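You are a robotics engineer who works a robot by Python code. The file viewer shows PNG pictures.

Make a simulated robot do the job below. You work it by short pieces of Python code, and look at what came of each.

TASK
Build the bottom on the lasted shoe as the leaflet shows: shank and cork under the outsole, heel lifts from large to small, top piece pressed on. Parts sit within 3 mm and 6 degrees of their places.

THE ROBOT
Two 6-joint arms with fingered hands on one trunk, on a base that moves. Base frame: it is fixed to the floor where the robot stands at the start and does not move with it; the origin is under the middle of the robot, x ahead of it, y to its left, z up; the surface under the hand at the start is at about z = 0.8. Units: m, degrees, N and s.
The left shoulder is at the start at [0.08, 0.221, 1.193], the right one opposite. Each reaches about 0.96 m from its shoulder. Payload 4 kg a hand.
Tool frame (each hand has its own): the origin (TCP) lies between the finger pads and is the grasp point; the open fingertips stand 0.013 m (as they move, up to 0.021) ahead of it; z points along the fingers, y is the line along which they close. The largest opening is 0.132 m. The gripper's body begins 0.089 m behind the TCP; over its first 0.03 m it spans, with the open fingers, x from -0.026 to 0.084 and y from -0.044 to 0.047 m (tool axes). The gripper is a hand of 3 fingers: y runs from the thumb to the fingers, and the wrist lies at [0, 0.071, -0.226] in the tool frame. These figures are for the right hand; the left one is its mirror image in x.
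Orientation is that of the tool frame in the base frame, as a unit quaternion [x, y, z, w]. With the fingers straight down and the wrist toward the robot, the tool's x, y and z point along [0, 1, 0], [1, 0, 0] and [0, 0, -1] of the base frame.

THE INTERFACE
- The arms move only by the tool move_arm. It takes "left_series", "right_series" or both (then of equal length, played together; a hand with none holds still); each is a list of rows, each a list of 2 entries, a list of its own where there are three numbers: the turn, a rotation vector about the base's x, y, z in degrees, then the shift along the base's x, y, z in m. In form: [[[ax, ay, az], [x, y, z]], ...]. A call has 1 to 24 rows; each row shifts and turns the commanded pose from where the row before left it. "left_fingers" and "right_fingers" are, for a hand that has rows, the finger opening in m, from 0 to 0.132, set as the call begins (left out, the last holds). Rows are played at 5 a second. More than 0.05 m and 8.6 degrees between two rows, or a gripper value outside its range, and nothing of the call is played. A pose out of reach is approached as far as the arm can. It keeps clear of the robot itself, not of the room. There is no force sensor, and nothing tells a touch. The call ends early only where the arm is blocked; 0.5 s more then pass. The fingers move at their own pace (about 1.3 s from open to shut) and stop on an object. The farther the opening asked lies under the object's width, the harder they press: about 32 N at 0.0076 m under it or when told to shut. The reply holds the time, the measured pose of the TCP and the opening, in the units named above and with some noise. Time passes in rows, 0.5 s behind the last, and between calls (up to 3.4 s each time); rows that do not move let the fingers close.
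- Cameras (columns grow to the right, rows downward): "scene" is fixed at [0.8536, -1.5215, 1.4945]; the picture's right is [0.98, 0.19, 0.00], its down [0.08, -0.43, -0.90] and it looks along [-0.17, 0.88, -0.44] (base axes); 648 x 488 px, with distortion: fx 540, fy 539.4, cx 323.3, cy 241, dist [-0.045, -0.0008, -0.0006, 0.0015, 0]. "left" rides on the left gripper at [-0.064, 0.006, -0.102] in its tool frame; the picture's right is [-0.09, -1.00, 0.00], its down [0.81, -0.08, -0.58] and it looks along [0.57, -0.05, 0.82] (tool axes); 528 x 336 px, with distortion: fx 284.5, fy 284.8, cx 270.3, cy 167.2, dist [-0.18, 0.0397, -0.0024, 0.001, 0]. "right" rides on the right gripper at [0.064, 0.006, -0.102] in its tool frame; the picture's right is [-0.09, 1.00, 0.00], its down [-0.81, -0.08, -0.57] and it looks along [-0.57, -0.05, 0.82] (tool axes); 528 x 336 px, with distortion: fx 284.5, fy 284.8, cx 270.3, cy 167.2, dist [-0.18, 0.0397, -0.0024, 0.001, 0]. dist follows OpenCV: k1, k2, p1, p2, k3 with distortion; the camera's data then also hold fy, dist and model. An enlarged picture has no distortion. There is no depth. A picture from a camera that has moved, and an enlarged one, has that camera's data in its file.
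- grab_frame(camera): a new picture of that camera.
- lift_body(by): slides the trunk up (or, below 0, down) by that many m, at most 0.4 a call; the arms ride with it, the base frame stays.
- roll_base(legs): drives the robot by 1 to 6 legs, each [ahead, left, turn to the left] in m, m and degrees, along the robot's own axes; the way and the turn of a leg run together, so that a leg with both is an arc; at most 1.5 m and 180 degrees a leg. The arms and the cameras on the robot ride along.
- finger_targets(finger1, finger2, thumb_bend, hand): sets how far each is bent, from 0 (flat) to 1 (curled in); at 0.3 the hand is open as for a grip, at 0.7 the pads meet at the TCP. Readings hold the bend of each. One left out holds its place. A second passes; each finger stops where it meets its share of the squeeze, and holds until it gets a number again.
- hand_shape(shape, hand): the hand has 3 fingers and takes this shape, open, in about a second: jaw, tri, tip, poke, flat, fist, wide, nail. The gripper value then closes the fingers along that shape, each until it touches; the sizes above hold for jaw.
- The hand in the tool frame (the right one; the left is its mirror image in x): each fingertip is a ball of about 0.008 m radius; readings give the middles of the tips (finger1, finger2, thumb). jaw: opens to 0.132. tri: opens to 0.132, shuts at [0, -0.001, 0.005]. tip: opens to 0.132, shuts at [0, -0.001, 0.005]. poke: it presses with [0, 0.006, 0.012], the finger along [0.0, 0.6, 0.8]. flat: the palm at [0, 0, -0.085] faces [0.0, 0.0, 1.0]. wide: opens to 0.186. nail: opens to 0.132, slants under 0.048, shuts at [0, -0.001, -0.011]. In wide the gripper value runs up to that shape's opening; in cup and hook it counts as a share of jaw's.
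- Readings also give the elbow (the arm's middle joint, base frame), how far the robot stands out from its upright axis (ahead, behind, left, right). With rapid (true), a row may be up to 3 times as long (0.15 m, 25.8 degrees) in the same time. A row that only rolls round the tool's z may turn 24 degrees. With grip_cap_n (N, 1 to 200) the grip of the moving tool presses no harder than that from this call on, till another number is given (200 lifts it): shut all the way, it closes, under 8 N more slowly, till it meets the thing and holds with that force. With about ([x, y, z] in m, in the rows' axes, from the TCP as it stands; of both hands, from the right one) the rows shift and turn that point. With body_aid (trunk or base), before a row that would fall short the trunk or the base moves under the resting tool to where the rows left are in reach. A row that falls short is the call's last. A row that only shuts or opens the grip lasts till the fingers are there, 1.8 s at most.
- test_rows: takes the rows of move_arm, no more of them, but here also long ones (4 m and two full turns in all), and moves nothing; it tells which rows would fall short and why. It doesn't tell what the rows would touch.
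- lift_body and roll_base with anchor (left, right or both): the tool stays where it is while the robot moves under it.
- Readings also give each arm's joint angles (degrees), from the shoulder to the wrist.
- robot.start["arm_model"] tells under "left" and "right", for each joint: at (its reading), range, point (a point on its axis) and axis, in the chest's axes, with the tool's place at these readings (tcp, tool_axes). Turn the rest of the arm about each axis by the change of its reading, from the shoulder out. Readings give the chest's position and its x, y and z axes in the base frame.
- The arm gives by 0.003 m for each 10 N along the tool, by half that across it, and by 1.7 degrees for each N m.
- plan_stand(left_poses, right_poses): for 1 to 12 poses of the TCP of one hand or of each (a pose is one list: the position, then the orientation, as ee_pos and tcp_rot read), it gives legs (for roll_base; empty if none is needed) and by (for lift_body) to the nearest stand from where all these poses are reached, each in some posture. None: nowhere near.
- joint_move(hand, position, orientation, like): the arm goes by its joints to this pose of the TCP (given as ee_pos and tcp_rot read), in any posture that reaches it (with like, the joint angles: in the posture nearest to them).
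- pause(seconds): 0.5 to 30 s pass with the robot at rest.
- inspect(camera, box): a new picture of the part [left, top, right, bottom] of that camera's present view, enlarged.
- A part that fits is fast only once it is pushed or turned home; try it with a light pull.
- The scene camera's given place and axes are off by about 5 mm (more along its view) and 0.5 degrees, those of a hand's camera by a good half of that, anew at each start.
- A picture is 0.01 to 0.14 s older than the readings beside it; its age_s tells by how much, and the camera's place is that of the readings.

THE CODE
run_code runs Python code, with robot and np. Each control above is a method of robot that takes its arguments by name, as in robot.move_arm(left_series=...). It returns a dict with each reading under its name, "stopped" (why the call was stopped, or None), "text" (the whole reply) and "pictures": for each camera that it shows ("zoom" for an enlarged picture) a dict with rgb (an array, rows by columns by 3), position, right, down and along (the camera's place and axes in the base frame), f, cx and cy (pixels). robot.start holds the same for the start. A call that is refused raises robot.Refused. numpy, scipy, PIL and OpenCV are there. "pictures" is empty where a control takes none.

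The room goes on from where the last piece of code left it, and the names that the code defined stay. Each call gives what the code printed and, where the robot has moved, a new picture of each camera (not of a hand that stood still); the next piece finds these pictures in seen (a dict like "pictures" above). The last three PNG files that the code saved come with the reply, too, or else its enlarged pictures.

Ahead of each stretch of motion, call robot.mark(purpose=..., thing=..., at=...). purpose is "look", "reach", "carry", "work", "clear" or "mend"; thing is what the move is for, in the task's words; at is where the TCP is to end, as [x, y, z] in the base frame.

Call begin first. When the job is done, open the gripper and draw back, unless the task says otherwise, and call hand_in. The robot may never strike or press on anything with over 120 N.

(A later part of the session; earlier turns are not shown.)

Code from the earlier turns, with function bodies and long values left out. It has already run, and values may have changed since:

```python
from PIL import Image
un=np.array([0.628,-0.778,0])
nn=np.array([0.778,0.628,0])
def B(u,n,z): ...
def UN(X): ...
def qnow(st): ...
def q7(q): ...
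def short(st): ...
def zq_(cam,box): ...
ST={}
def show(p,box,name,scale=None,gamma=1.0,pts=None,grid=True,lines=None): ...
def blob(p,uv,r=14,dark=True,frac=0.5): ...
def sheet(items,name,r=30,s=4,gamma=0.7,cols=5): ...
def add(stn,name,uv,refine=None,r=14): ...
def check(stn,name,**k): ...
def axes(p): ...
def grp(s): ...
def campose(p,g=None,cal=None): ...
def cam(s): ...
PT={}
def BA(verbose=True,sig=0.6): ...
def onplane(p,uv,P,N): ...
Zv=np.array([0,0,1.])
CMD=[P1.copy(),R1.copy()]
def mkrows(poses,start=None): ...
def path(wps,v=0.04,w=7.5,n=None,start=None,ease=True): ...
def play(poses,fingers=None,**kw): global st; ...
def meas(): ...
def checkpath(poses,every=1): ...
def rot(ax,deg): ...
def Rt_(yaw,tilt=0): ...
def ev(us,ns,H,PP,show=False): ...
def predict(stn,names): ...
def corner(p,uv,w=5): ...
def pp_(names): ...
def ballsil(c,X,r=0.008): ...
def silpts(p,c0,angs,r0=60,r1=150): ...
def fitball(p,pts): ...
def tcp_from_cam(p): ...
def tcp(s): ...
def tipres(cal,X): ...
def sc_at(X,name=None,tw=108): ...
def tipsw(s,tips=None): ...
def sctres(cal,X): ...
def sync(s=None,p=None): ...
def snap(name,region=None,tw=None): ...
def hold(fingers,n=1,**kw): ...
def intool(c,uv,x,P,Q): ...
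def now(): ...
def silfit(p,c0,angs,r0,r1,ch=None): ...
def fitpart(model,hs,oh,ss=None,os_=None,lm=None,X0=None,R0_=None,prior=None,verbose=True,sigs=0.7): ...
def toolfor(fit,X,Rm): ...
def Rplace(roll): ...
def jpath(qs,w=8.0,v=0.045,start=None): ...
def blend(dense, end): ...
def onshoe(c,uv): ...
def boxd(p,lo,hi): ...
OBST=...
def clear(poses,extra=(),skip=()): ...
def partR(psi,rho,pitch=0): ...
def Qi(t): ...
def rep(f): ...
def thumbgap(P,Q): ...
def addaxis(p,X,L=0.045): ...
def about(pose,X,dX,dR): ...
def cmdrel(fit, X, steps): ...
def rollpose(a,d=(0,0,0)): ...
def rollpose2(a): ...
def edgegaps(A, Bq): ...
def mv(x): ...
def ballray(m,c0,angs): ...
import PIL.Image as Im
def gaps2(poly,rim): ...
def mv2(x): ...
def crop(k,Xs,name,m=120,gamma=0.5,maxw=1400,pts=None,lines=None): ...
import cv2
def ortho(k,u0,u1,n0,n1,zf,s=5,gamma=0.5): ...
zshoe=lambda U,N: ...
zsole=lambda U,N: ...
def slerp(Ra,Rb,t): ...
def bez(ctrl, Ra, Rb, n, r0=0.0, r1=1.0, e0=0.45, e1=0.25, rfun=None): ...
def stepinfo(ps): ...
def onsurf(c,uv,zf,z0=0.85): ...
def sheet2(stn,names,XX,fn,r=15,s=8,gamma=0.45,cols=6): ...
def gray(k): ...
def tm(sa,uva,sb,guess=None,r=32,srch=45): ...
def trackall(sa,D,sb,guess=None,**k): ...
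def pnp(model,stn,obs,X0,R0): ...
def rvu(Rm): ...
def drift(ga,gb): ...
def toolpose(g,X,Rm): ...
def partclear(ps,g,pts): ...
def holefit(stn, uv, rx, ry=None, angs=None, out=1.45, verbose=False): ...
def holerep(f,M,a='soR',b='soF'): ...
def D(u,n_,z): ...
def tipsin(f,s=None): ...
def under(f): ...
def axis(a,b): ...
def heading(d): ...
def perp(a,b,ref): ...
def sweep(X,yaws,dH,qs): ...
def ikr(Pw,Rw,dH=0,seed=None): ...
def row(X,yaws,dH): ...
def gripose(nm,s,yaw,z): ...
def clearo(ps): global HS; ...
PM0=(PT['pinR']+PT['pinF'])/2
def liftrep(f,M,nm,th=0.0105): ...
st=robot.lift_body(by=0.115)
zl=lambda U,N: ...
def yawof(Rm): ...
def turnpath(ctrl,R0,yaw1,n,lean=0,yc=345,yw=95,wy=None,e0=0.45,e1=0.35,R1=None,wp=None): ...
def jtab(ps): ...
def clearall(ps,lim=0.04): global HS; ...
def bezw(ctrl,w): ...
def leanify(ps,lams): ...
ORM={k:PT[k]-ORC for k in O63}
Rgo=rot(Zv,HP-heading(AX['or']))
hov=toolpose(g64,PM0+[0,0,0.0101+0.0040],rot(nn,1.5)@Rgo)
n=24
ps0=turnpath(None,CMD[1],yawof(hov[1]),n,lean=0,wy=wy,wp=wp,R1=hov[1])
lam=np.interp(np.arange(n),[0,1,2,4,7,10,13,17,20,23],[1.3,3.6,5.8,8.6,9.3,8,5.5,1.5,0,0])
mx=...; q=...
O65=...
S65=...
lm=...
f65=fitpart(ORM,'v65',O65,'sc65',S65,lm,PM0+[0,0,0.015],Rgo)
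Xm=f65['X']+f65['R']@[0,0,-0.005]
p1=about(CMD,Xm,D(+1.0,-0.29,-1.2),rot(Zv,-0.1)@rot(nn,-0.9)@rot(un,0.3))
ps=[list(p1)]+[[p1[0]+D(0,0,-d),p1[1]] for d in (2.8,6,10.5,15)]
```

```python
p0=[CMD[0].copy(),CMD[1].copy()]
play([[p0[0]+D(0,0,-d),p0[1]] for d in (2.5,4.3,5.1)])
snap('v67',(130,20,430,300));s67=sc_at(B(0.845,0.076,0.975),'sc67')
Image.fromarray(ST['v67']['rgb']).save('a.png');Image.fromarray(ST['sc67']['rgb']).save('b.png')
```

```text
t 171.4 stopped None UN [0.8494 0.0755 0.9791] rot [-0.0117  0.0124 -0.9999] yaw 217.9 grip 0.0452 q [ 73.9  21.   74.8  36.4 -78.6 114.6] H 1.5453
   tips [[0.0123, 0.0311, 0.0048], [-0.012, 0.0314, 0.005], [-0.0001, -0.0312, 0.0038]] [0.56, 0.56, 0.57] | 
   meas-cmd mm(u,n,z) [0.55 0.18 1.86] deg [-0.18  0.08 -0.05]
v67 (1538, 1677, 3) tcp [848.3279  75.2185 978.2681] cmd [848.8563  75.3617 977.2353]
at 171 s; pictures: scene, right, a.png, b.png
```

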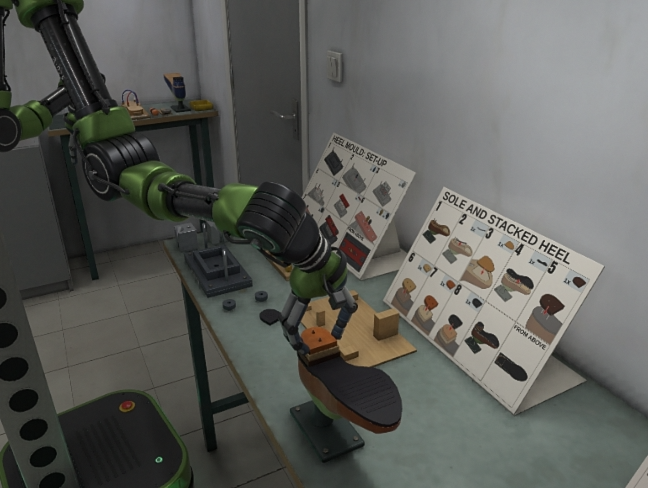

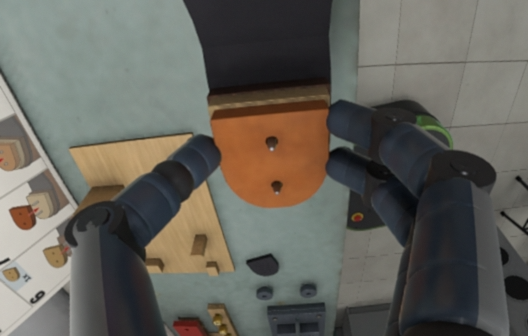

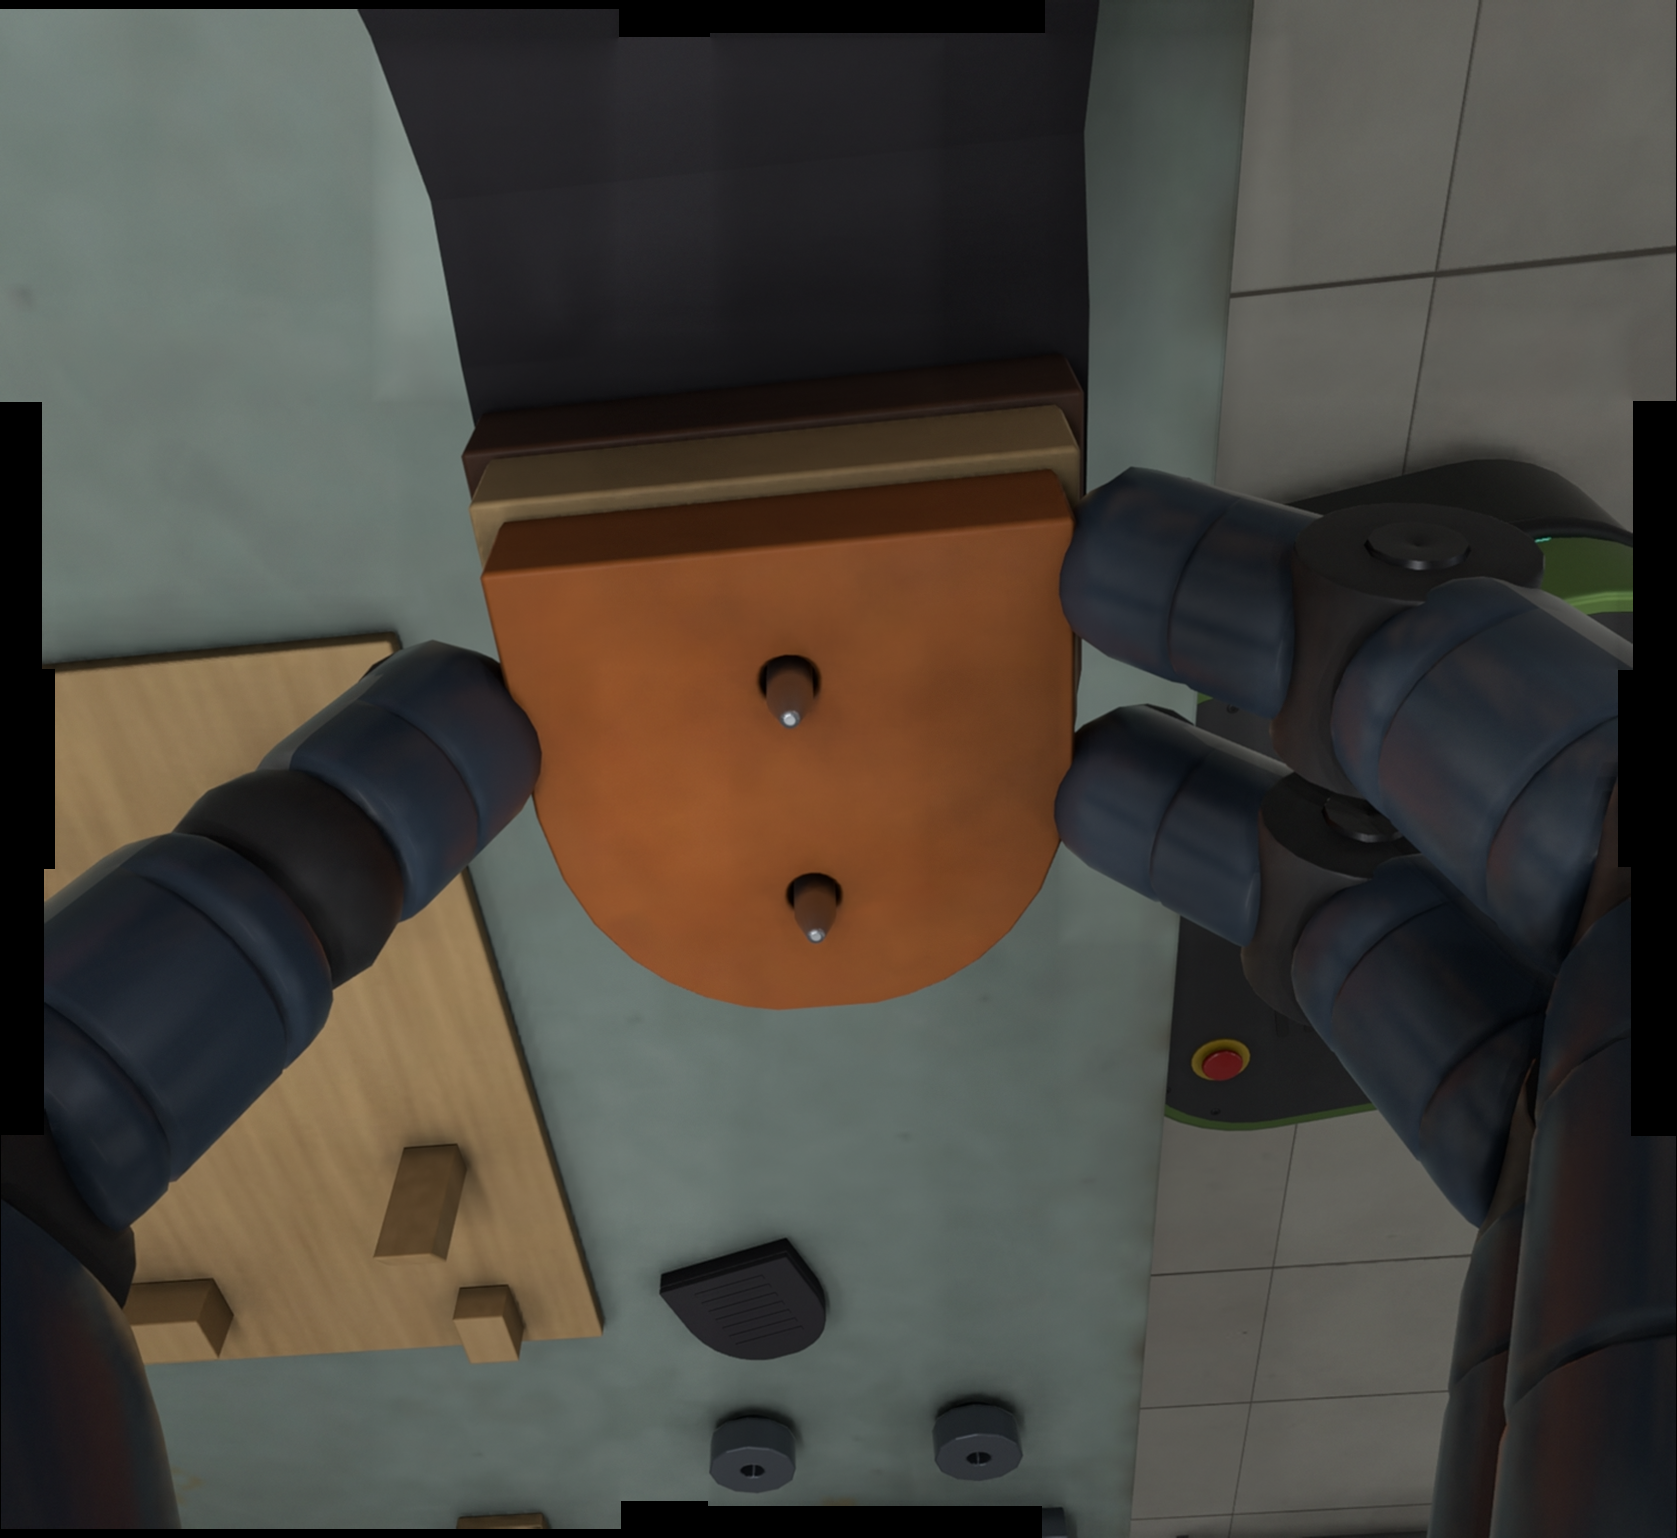

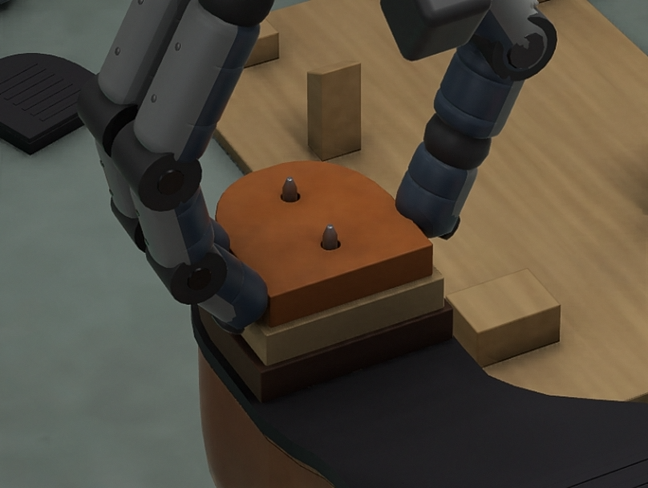

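```python
robot.mark(purpose='clear',thing='orange heel lift',at=[float(x) for x in CMD[0]])
hold(0.056,grip_cap_n=200)
snap('v68',(130,20,430,300));s68=sc_at(B(0.845,0.076,0.975),'sc68')
Image.fromarray(ST['v68']['rgb']).save('a.png');Image.fromarray(ST['sc68']['rgb']).save('b.png')
```

```text
t 172.8 stopped None UN [0.8492 0.0745 0.9767] rot [-0.0117  0.0124 -0.9999] yaw 217.9 grip 0.0552 q [ 74.   20.9  74.6  36.5 -78.5 114.5] H 1.5453
   tips [[0.0121, 0.0356, 0.0048], [-0.0125, 0.0353, 0.006], [0.0006, -0.037, 0.0043]] [0.53, 0.53, 0.53] | 
   meas-cmd mm(u,n,z) [ 0.31 -0.91 -0.54] deg [-0.18  0.08 -0.05]
v68 (1538, 1677, 3) tcp [847.5994  75.635  978.1761] cmd [848.8563  75.3617 977.2353]
at 173 s; pictures: scene, right, a.png, b.png
```

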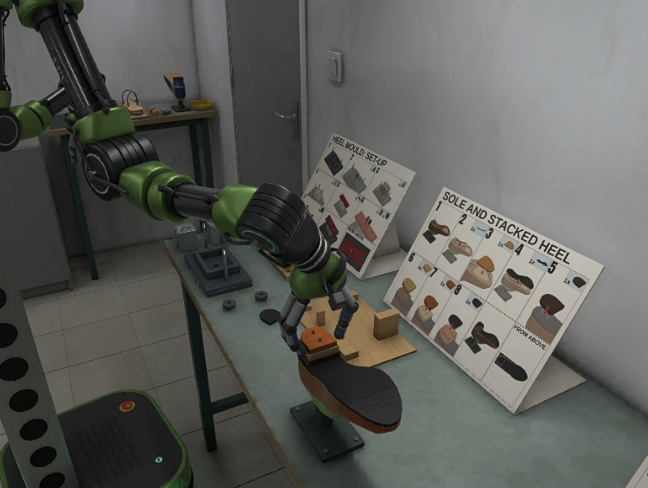

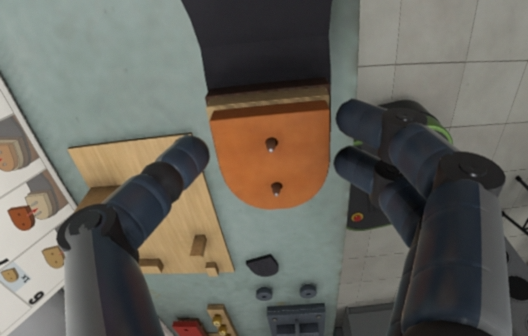

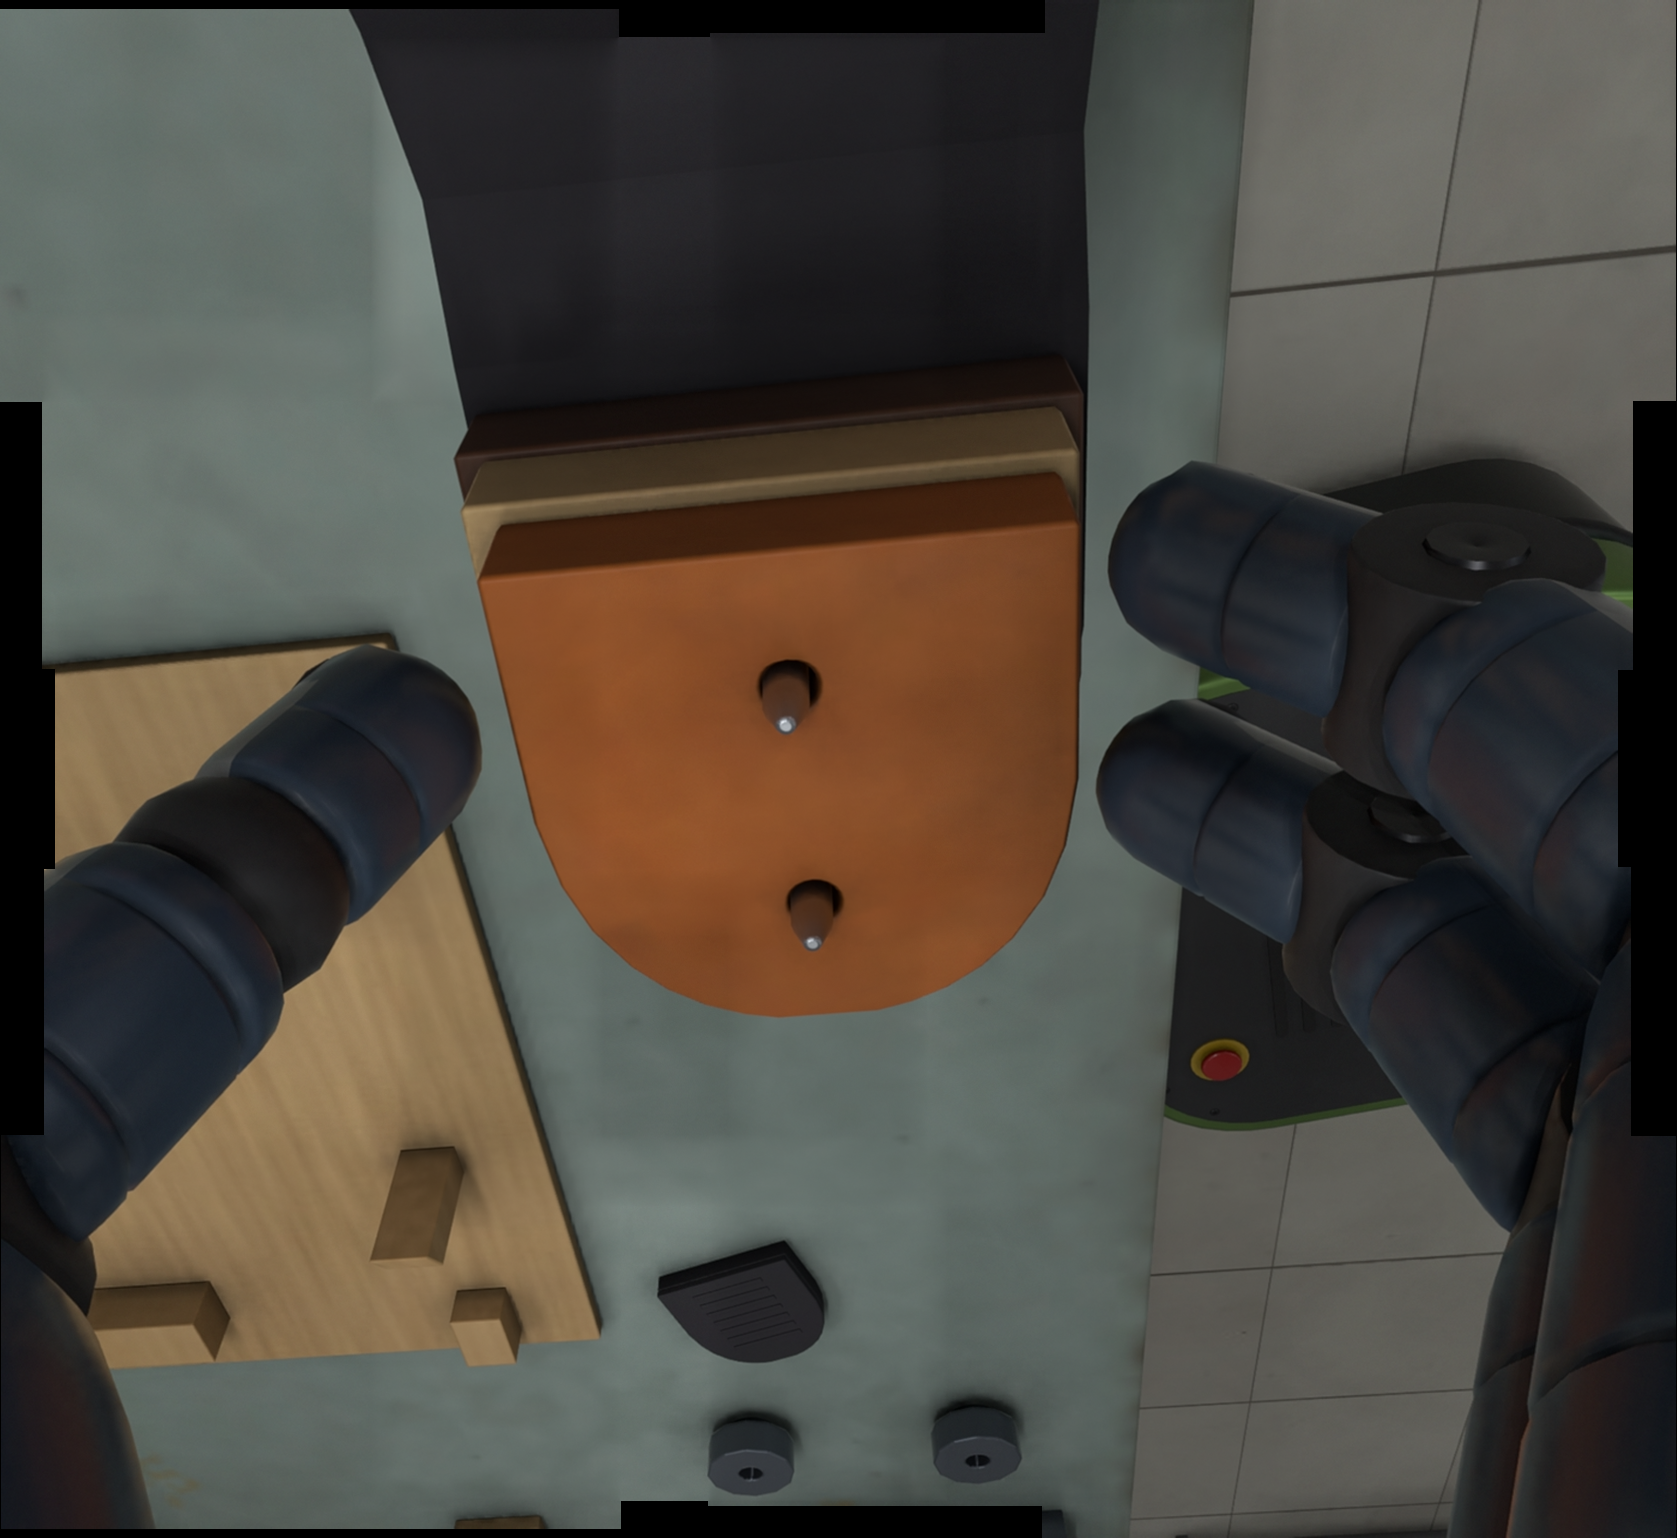

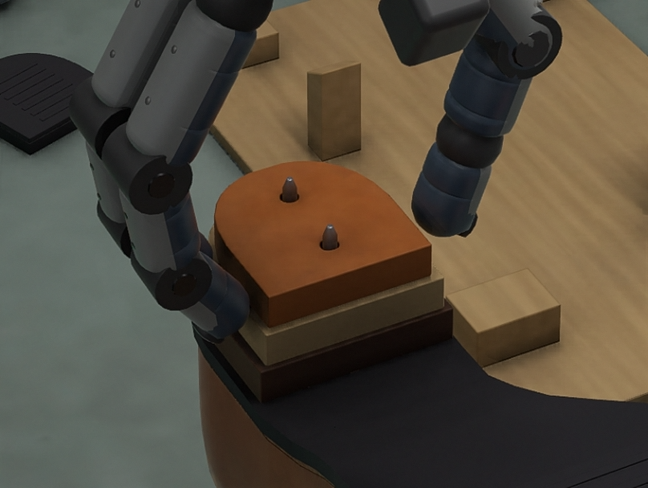

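```python
print(list(PT.keys()))
print({k:np.round(UN(v)*1000,1).tolist() for k,v in PT.items() if k.startswith(('top','S','pin','or'))})
print(OBST)
```

```text
['tanR', 'tanF', 'brR', 'orR', 'orF', 'soF', 'soR', 'pinF', 'pinR', 'shH', 'shTa', 'shTb', 'shHa', 'shHb', 'slTa', 'slTb', 'bdA', 'bdC', 'tanA', 'topA', 'topB', 'orA', 'orB', 'bdB', 'tanB', 'brA', 'brB', 'ck0', 'ck1', 'ck2', 'ck3', 'ck4', 'ck5', 'ck6', 'ck7', 'ck8', 'ck9', 'brF', 'slHa', 'slHb', 'rk6', 'rk7', 'rk5', 's2H', 's2Ha', 's2Hb', 'rk8', 'rk9', 'rk0', 'rk1', 'rk2', 'rk3', 'r1a', 'r1b', 'r2a', 'r2b', 'r3a', 'r3b', 'e670a', 'e670b', 'e595a', 'e595b', 'e689a', 'e689b', 'S595a', 'S595b', 'SbrA', 'SbrB', 'StanA', 'StanB']
{'orR': [612.8, 38.0, 810.2], 'orF': [590.3, 46.3, 810.3], 'pinF': [852.3, 75.7, 980.6], 'pinR': [828.4, 75.8, 980.6], 'topA': [531.7, 151.3, 807.6], 'topB': [546.2, 109.1, 807.8], 'orA': [586.9, 73.3, 810.2], 'orB': [570.3, 27.9, 810.2], 'S595a': [888.4, 103.7, 946.4], 'S595b': [887.5, 46.1, 946.5], 'SbrA': [867.4, 104.8, 953.3], 'SbrB': [867.4, 47.2, 954.0], 'StanA': [866.6, 49.5, 964.6], 'StanB': [867.0, 102.3, 964.4]}
{'bench': ((0, 0, 0.7), (2, 0.7, 0.8005)), 'heel': ((0.8, 0.043, 0.8), (0.87, 0.108, 0.964)), 'waist': ((0.885, 0.042, 0.8), (0.92, 0.108, 0.963)), 'fore': ((0.92, 0.03, 0.8), (1.056, 0.125, 0.985)), 'pins': ((0.826, 0.073, 0.8), (0.855, 0.078, 0.982)), 'post': ((0.594, 0.2, 0.8), (0.607, 0.216, 0.838)), 'pegs': ((0.05, 0.22, 0.8), (0.387, 0.256, 0.832)), 'mould': ((0.17, 0.02, 0.8), (0.37, 0.14, 0.9)), 'leaf': ((0.58, 0.385, 0.8), (1.0, 0.6, 0.86)), 'leaf2': ((0.58, 0.42, 0.8), (1.0, 0.6, 0.95)), 'leaf3': ((0.58, 0.47, 0.8), (1.0, 0.6, 1.1)), 'board': ((0.507, 0.173, 0.8), (0.772, 0.34, 0.805)), 'blk': ((0.71, 0.195, 0.8), (0.74, 0.222, 0.822)), 'top': ((0.492, 0.099, 0.8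), (0.548, 0.152, 0.808)), 'heel2': ((0.87, 0.043, 0.8), (0.885, 0.108, 0.947))}
at 173 s; pictures: none, as the robot has not moved
```

```python
a=zq_('scene',[392,258,500,339]);b=zq_('scene',[440,300,548,381]);c=zq_('scene',[490,255,598,336])
for n_,p in zip('abc',(a,b,c)):
    im=(255*(p['rgb']/255.)**0.7).astype(np.uint8);Image.fromarray(cv2.resize(im,None,fx=1.6,fy=1.6,interpolation=cv2.INTER_CUBIC)).save(n_+'.png')
```

```text
at 173 s; pictures: a.png, b.png, c.png
```

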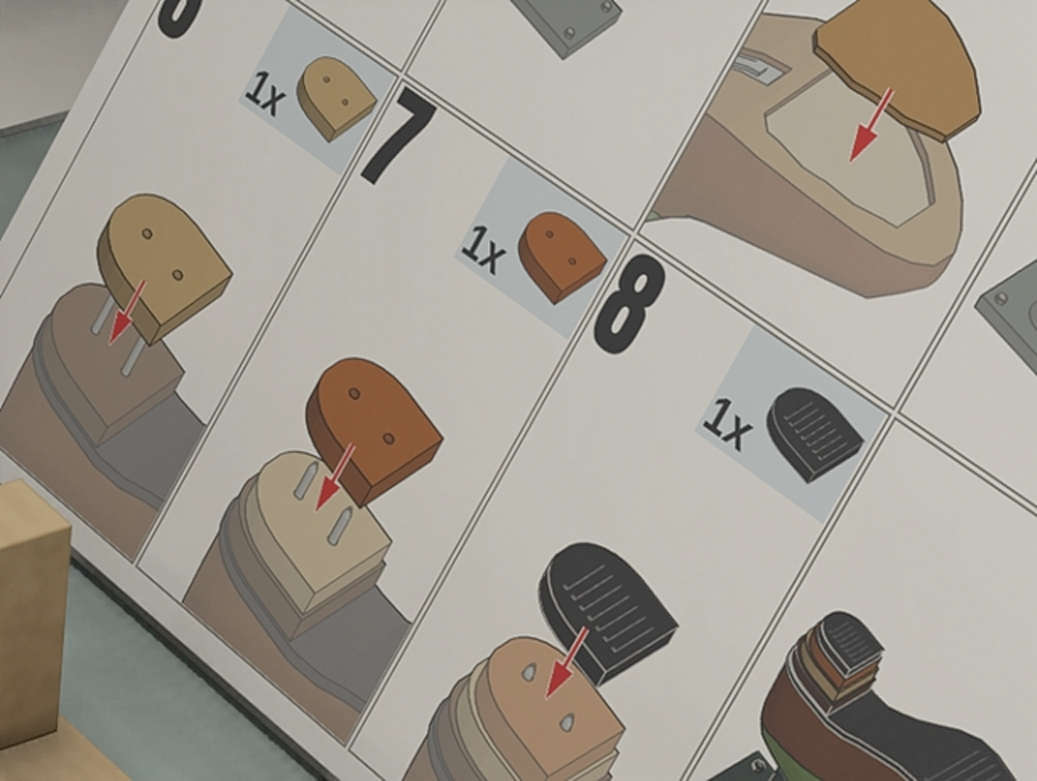

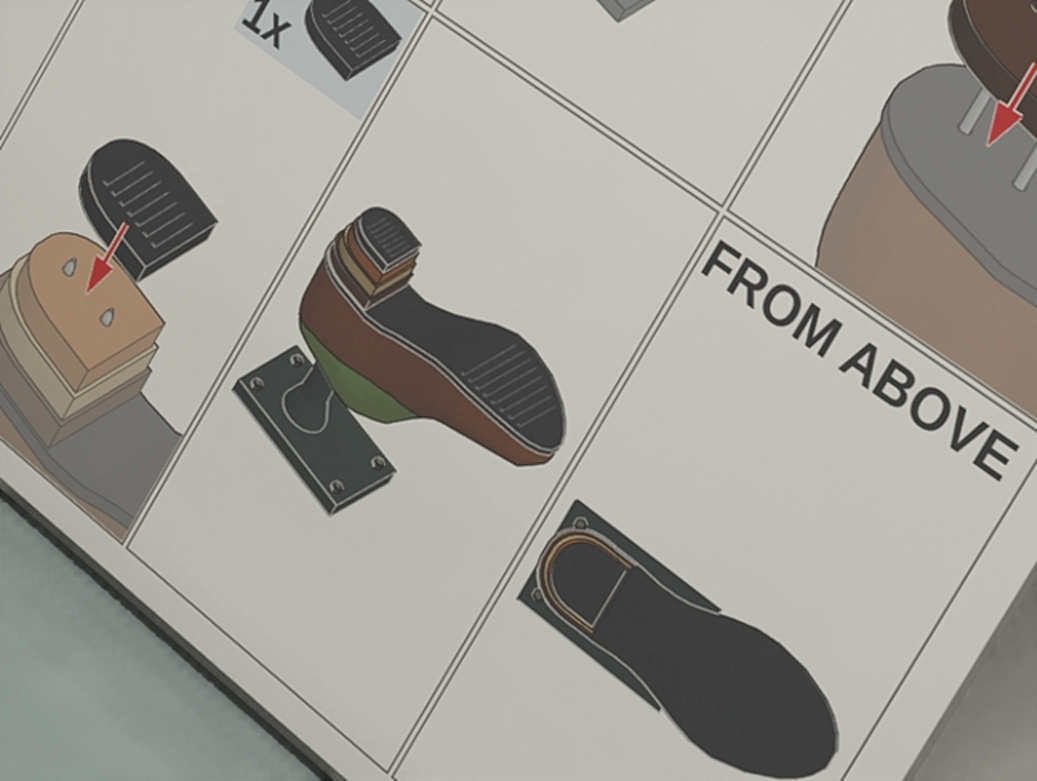

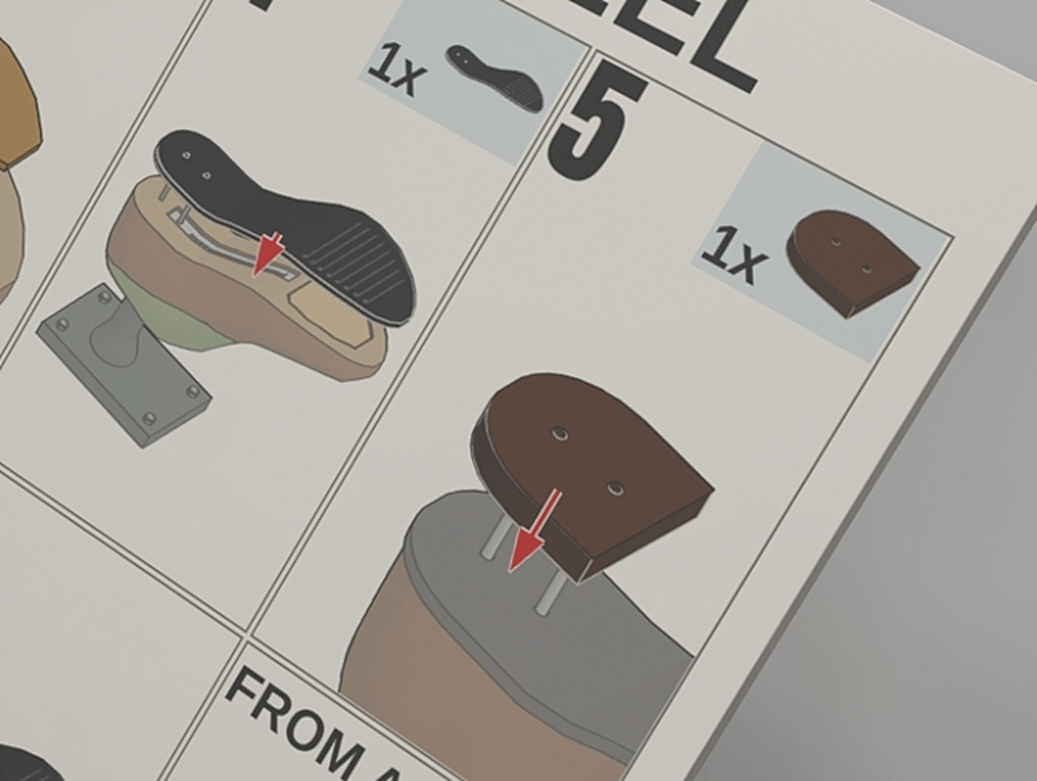

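```python
a=zq_('scene',[488,347,524,374]);b=zq_('scene',[434,310,478,343]);c=zq_('scene',[464,317,496,341])
for n_,p in zip('abc',(a,b,c)):
    print(p['rgb'].shape,p['f'])
    im=(255*(p['rgb']/255.)**0.6).astype(np.uint8);Image.fromarray(cv2.resize(im,None,fx=1.6,fy=1.6,interpolation=cv2.INTER_CUBIC)).save(n_+'.png')
LF=(a,b,c)
```

```text
(488, 648, 3) 8208.9
(488, 648, 3) 7877.2
(488, 648, 3) 8208.9
at 173 s; pictures: a.png, b.png, c.png
```

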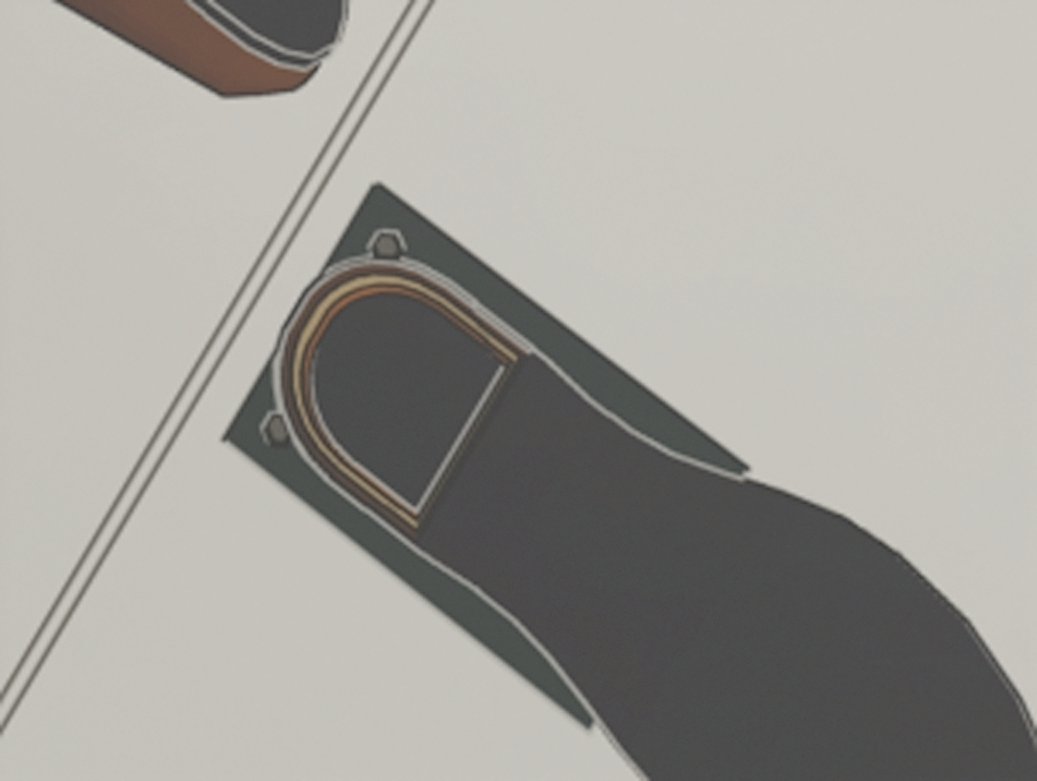

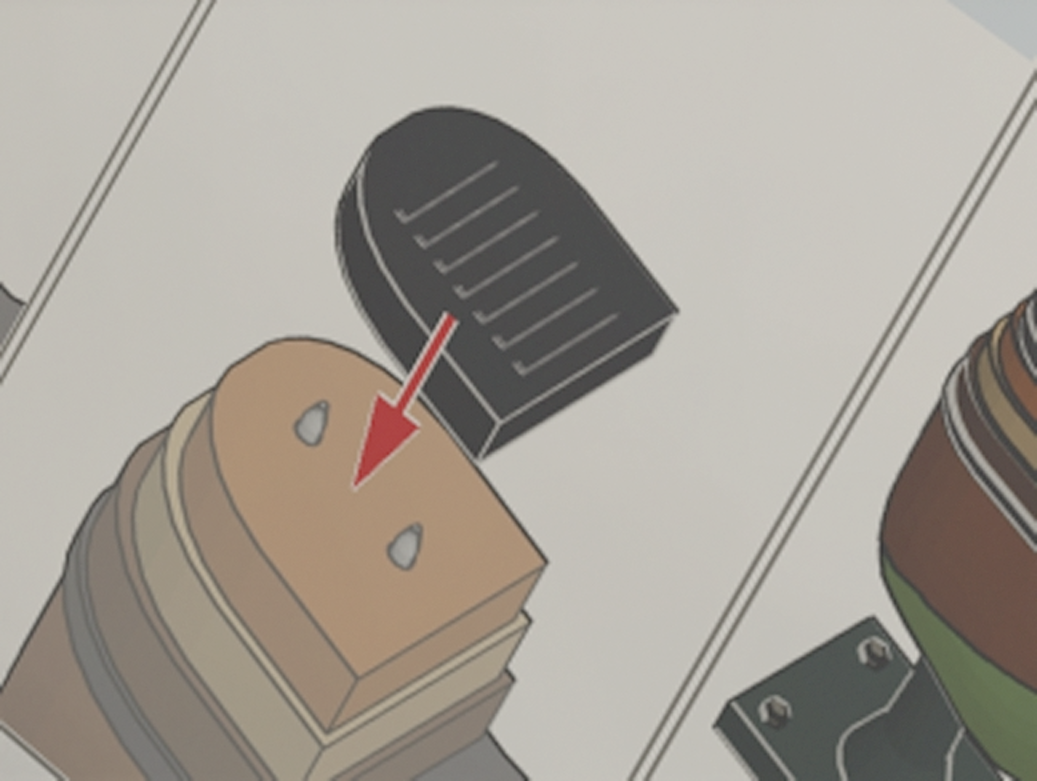

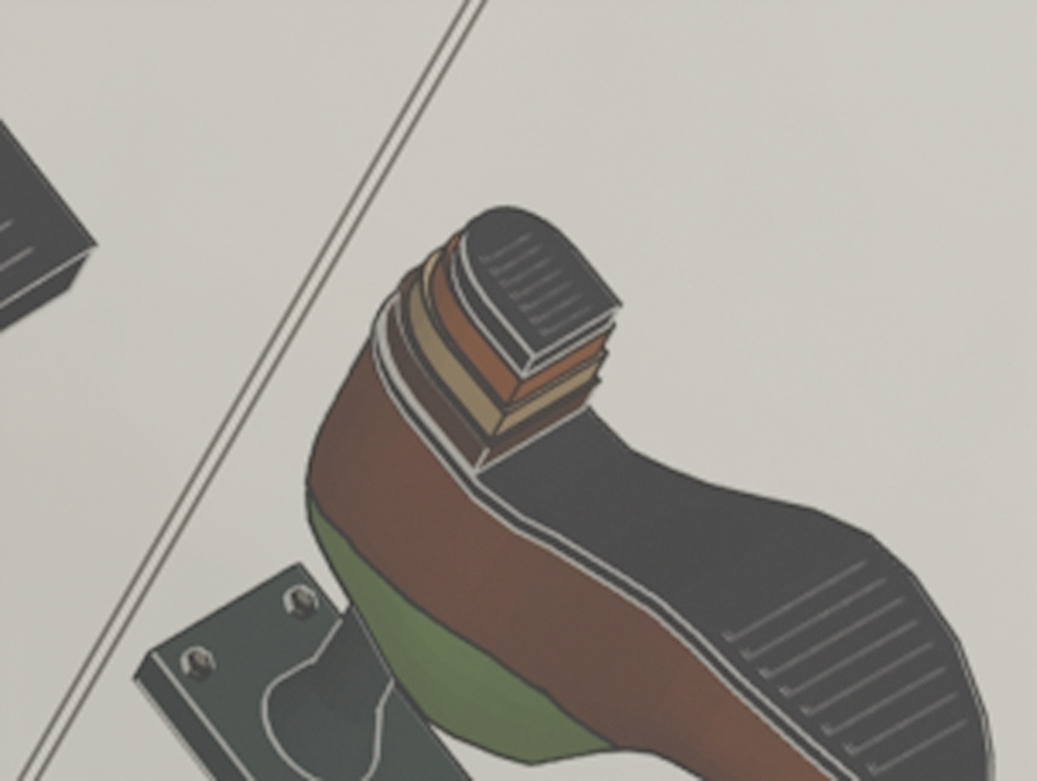

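```python
pr=predict('v68',['pinR','pinF','SbrA','SbrB','StanA','StanB','bdA','bdC','topA','topB','S595a','S595b'])
its=[(k,ST['v68'],v) for k,v in pr.items()]+[('SorA',ST['v68'],(478,581)),('SorB',ST['v68'],(1077,520))]
sheet(its,'a.png',r=25,s=4,gamma=0.55,cols=5)
prs=predict('sc68',['pinR','pinF','SbrA','SbrB','StanA','StanB'])
its=[(k,ST['sc68'],v) for k,v in prs.items()]+[('SorA',ST['sc68'],(431.5,244.5)),('SorB',ST['sc68'],(269.5,297.5))]
sheet(its,'b.png',r=15,s=7,gamma=0.55,cols=4)
```

```text
at 173 s; pictures: a.png, b.png
```

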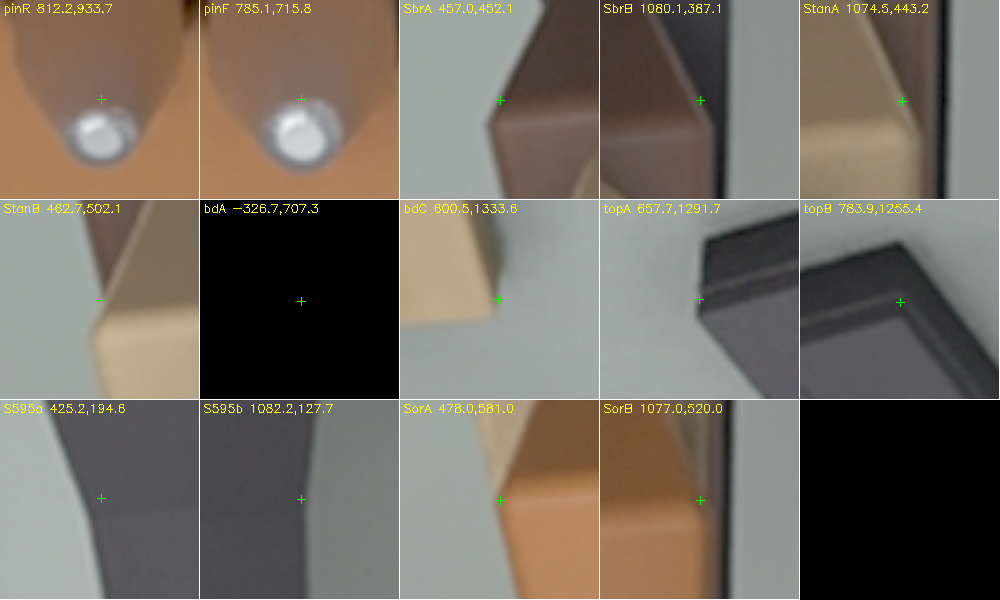

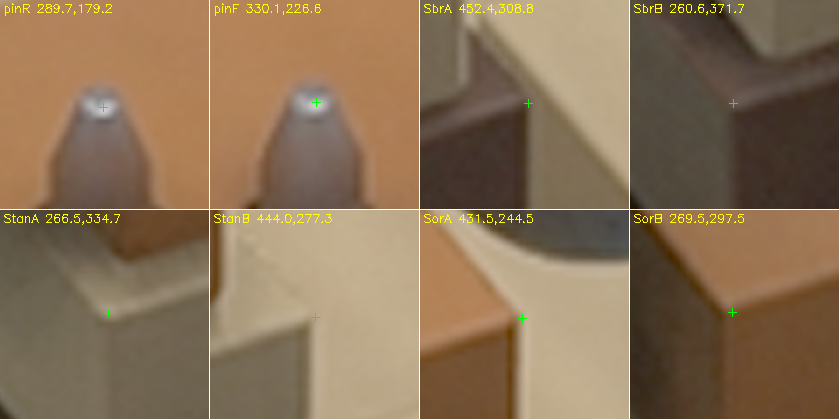

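```python
for k,v in dict(pinR=(812.3,942.7),pinF=(785.3,724.7),SbrA=(454.3,458.0),SbrB=(1082.8,393.0),StanA=(1078.0,450.5),StanB=(461.0,510.0),bdC=(600.0,1338.0),topA=(657.5,1296.0),topB=(784.5,1259.0),SorA=(478.0,579.0),SorB=(1078.5,522.0)).items(): add('v68',k,v)
for k,v in dict(pinR=(289.3,178.9),pinF=(329.7,226.7),SbrA=(452.2,308.5),SbrB=(260.6,371.7),StanA=(266.3,334.9),StanB=(443.4,277.3),SorA=(430.8,244.5),SorB=(268.4,297.1)).items(): add('sc68',k,v)
sd=BA(verbose=False)
for k in ('pinR','pinF','SbrA','SbrB','StanA','StanB','SorA','SorB','topA','topB'): print(k,np.round(UN(PT[k])*1000,2),np.round(sd[k]*1000,2))
print('tcp',UN(tcp('v68')[0])*1000)
zo=(PT['SorA'][2]+PT['SorB'][2])/2*1000
Image.fromarray(ortho('v68',805,875,42,110,lambda U,N:U*0+zo,s=12,gamma=0.6)).save('a.png')
Image.fromarray(ortho('sc68',805,875,42,110,lambda U,N:U*0+zo,s=12,gamma=0.6)).save('b.png')
Image.fromarray(ortho('v68',485,555,92,160,lambda U,N:U*0+807.7,s=12,gamma=0.5)).save('c.png')
```

```text
pinR [828.39  75.77 980.73] [0.22 0.23 0.35]
pinF [852.29  75.68 980.69] [0.21 0.21 0.34]
SbrA [867.44 104.79 953.5 ] [0.24 0.37 0.52]
SbrB [867.48  47.15 954.13] [0.25 0.29 0.45]
StanA [866.57  49.37 964.72] [0.26 0.29 0.45]
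StanB [866.85 102.25 964.39] [0.24 0.37 0.52]
SorA [865.4   99.13 975.31] [0.24 0.39 0.53]
SorB [865.01  51.06 975.17] [0.26 0.29 0.44]
topA [531.71 151.28 807.68] [0.29 0.31 0.46]
topB [546.16 109.03 807.75] [0.29 0.29 0.46]
tcp [847.7372  75.6035 977.1765]
at 173 s; pictures: a.png, b.png, c.png
```

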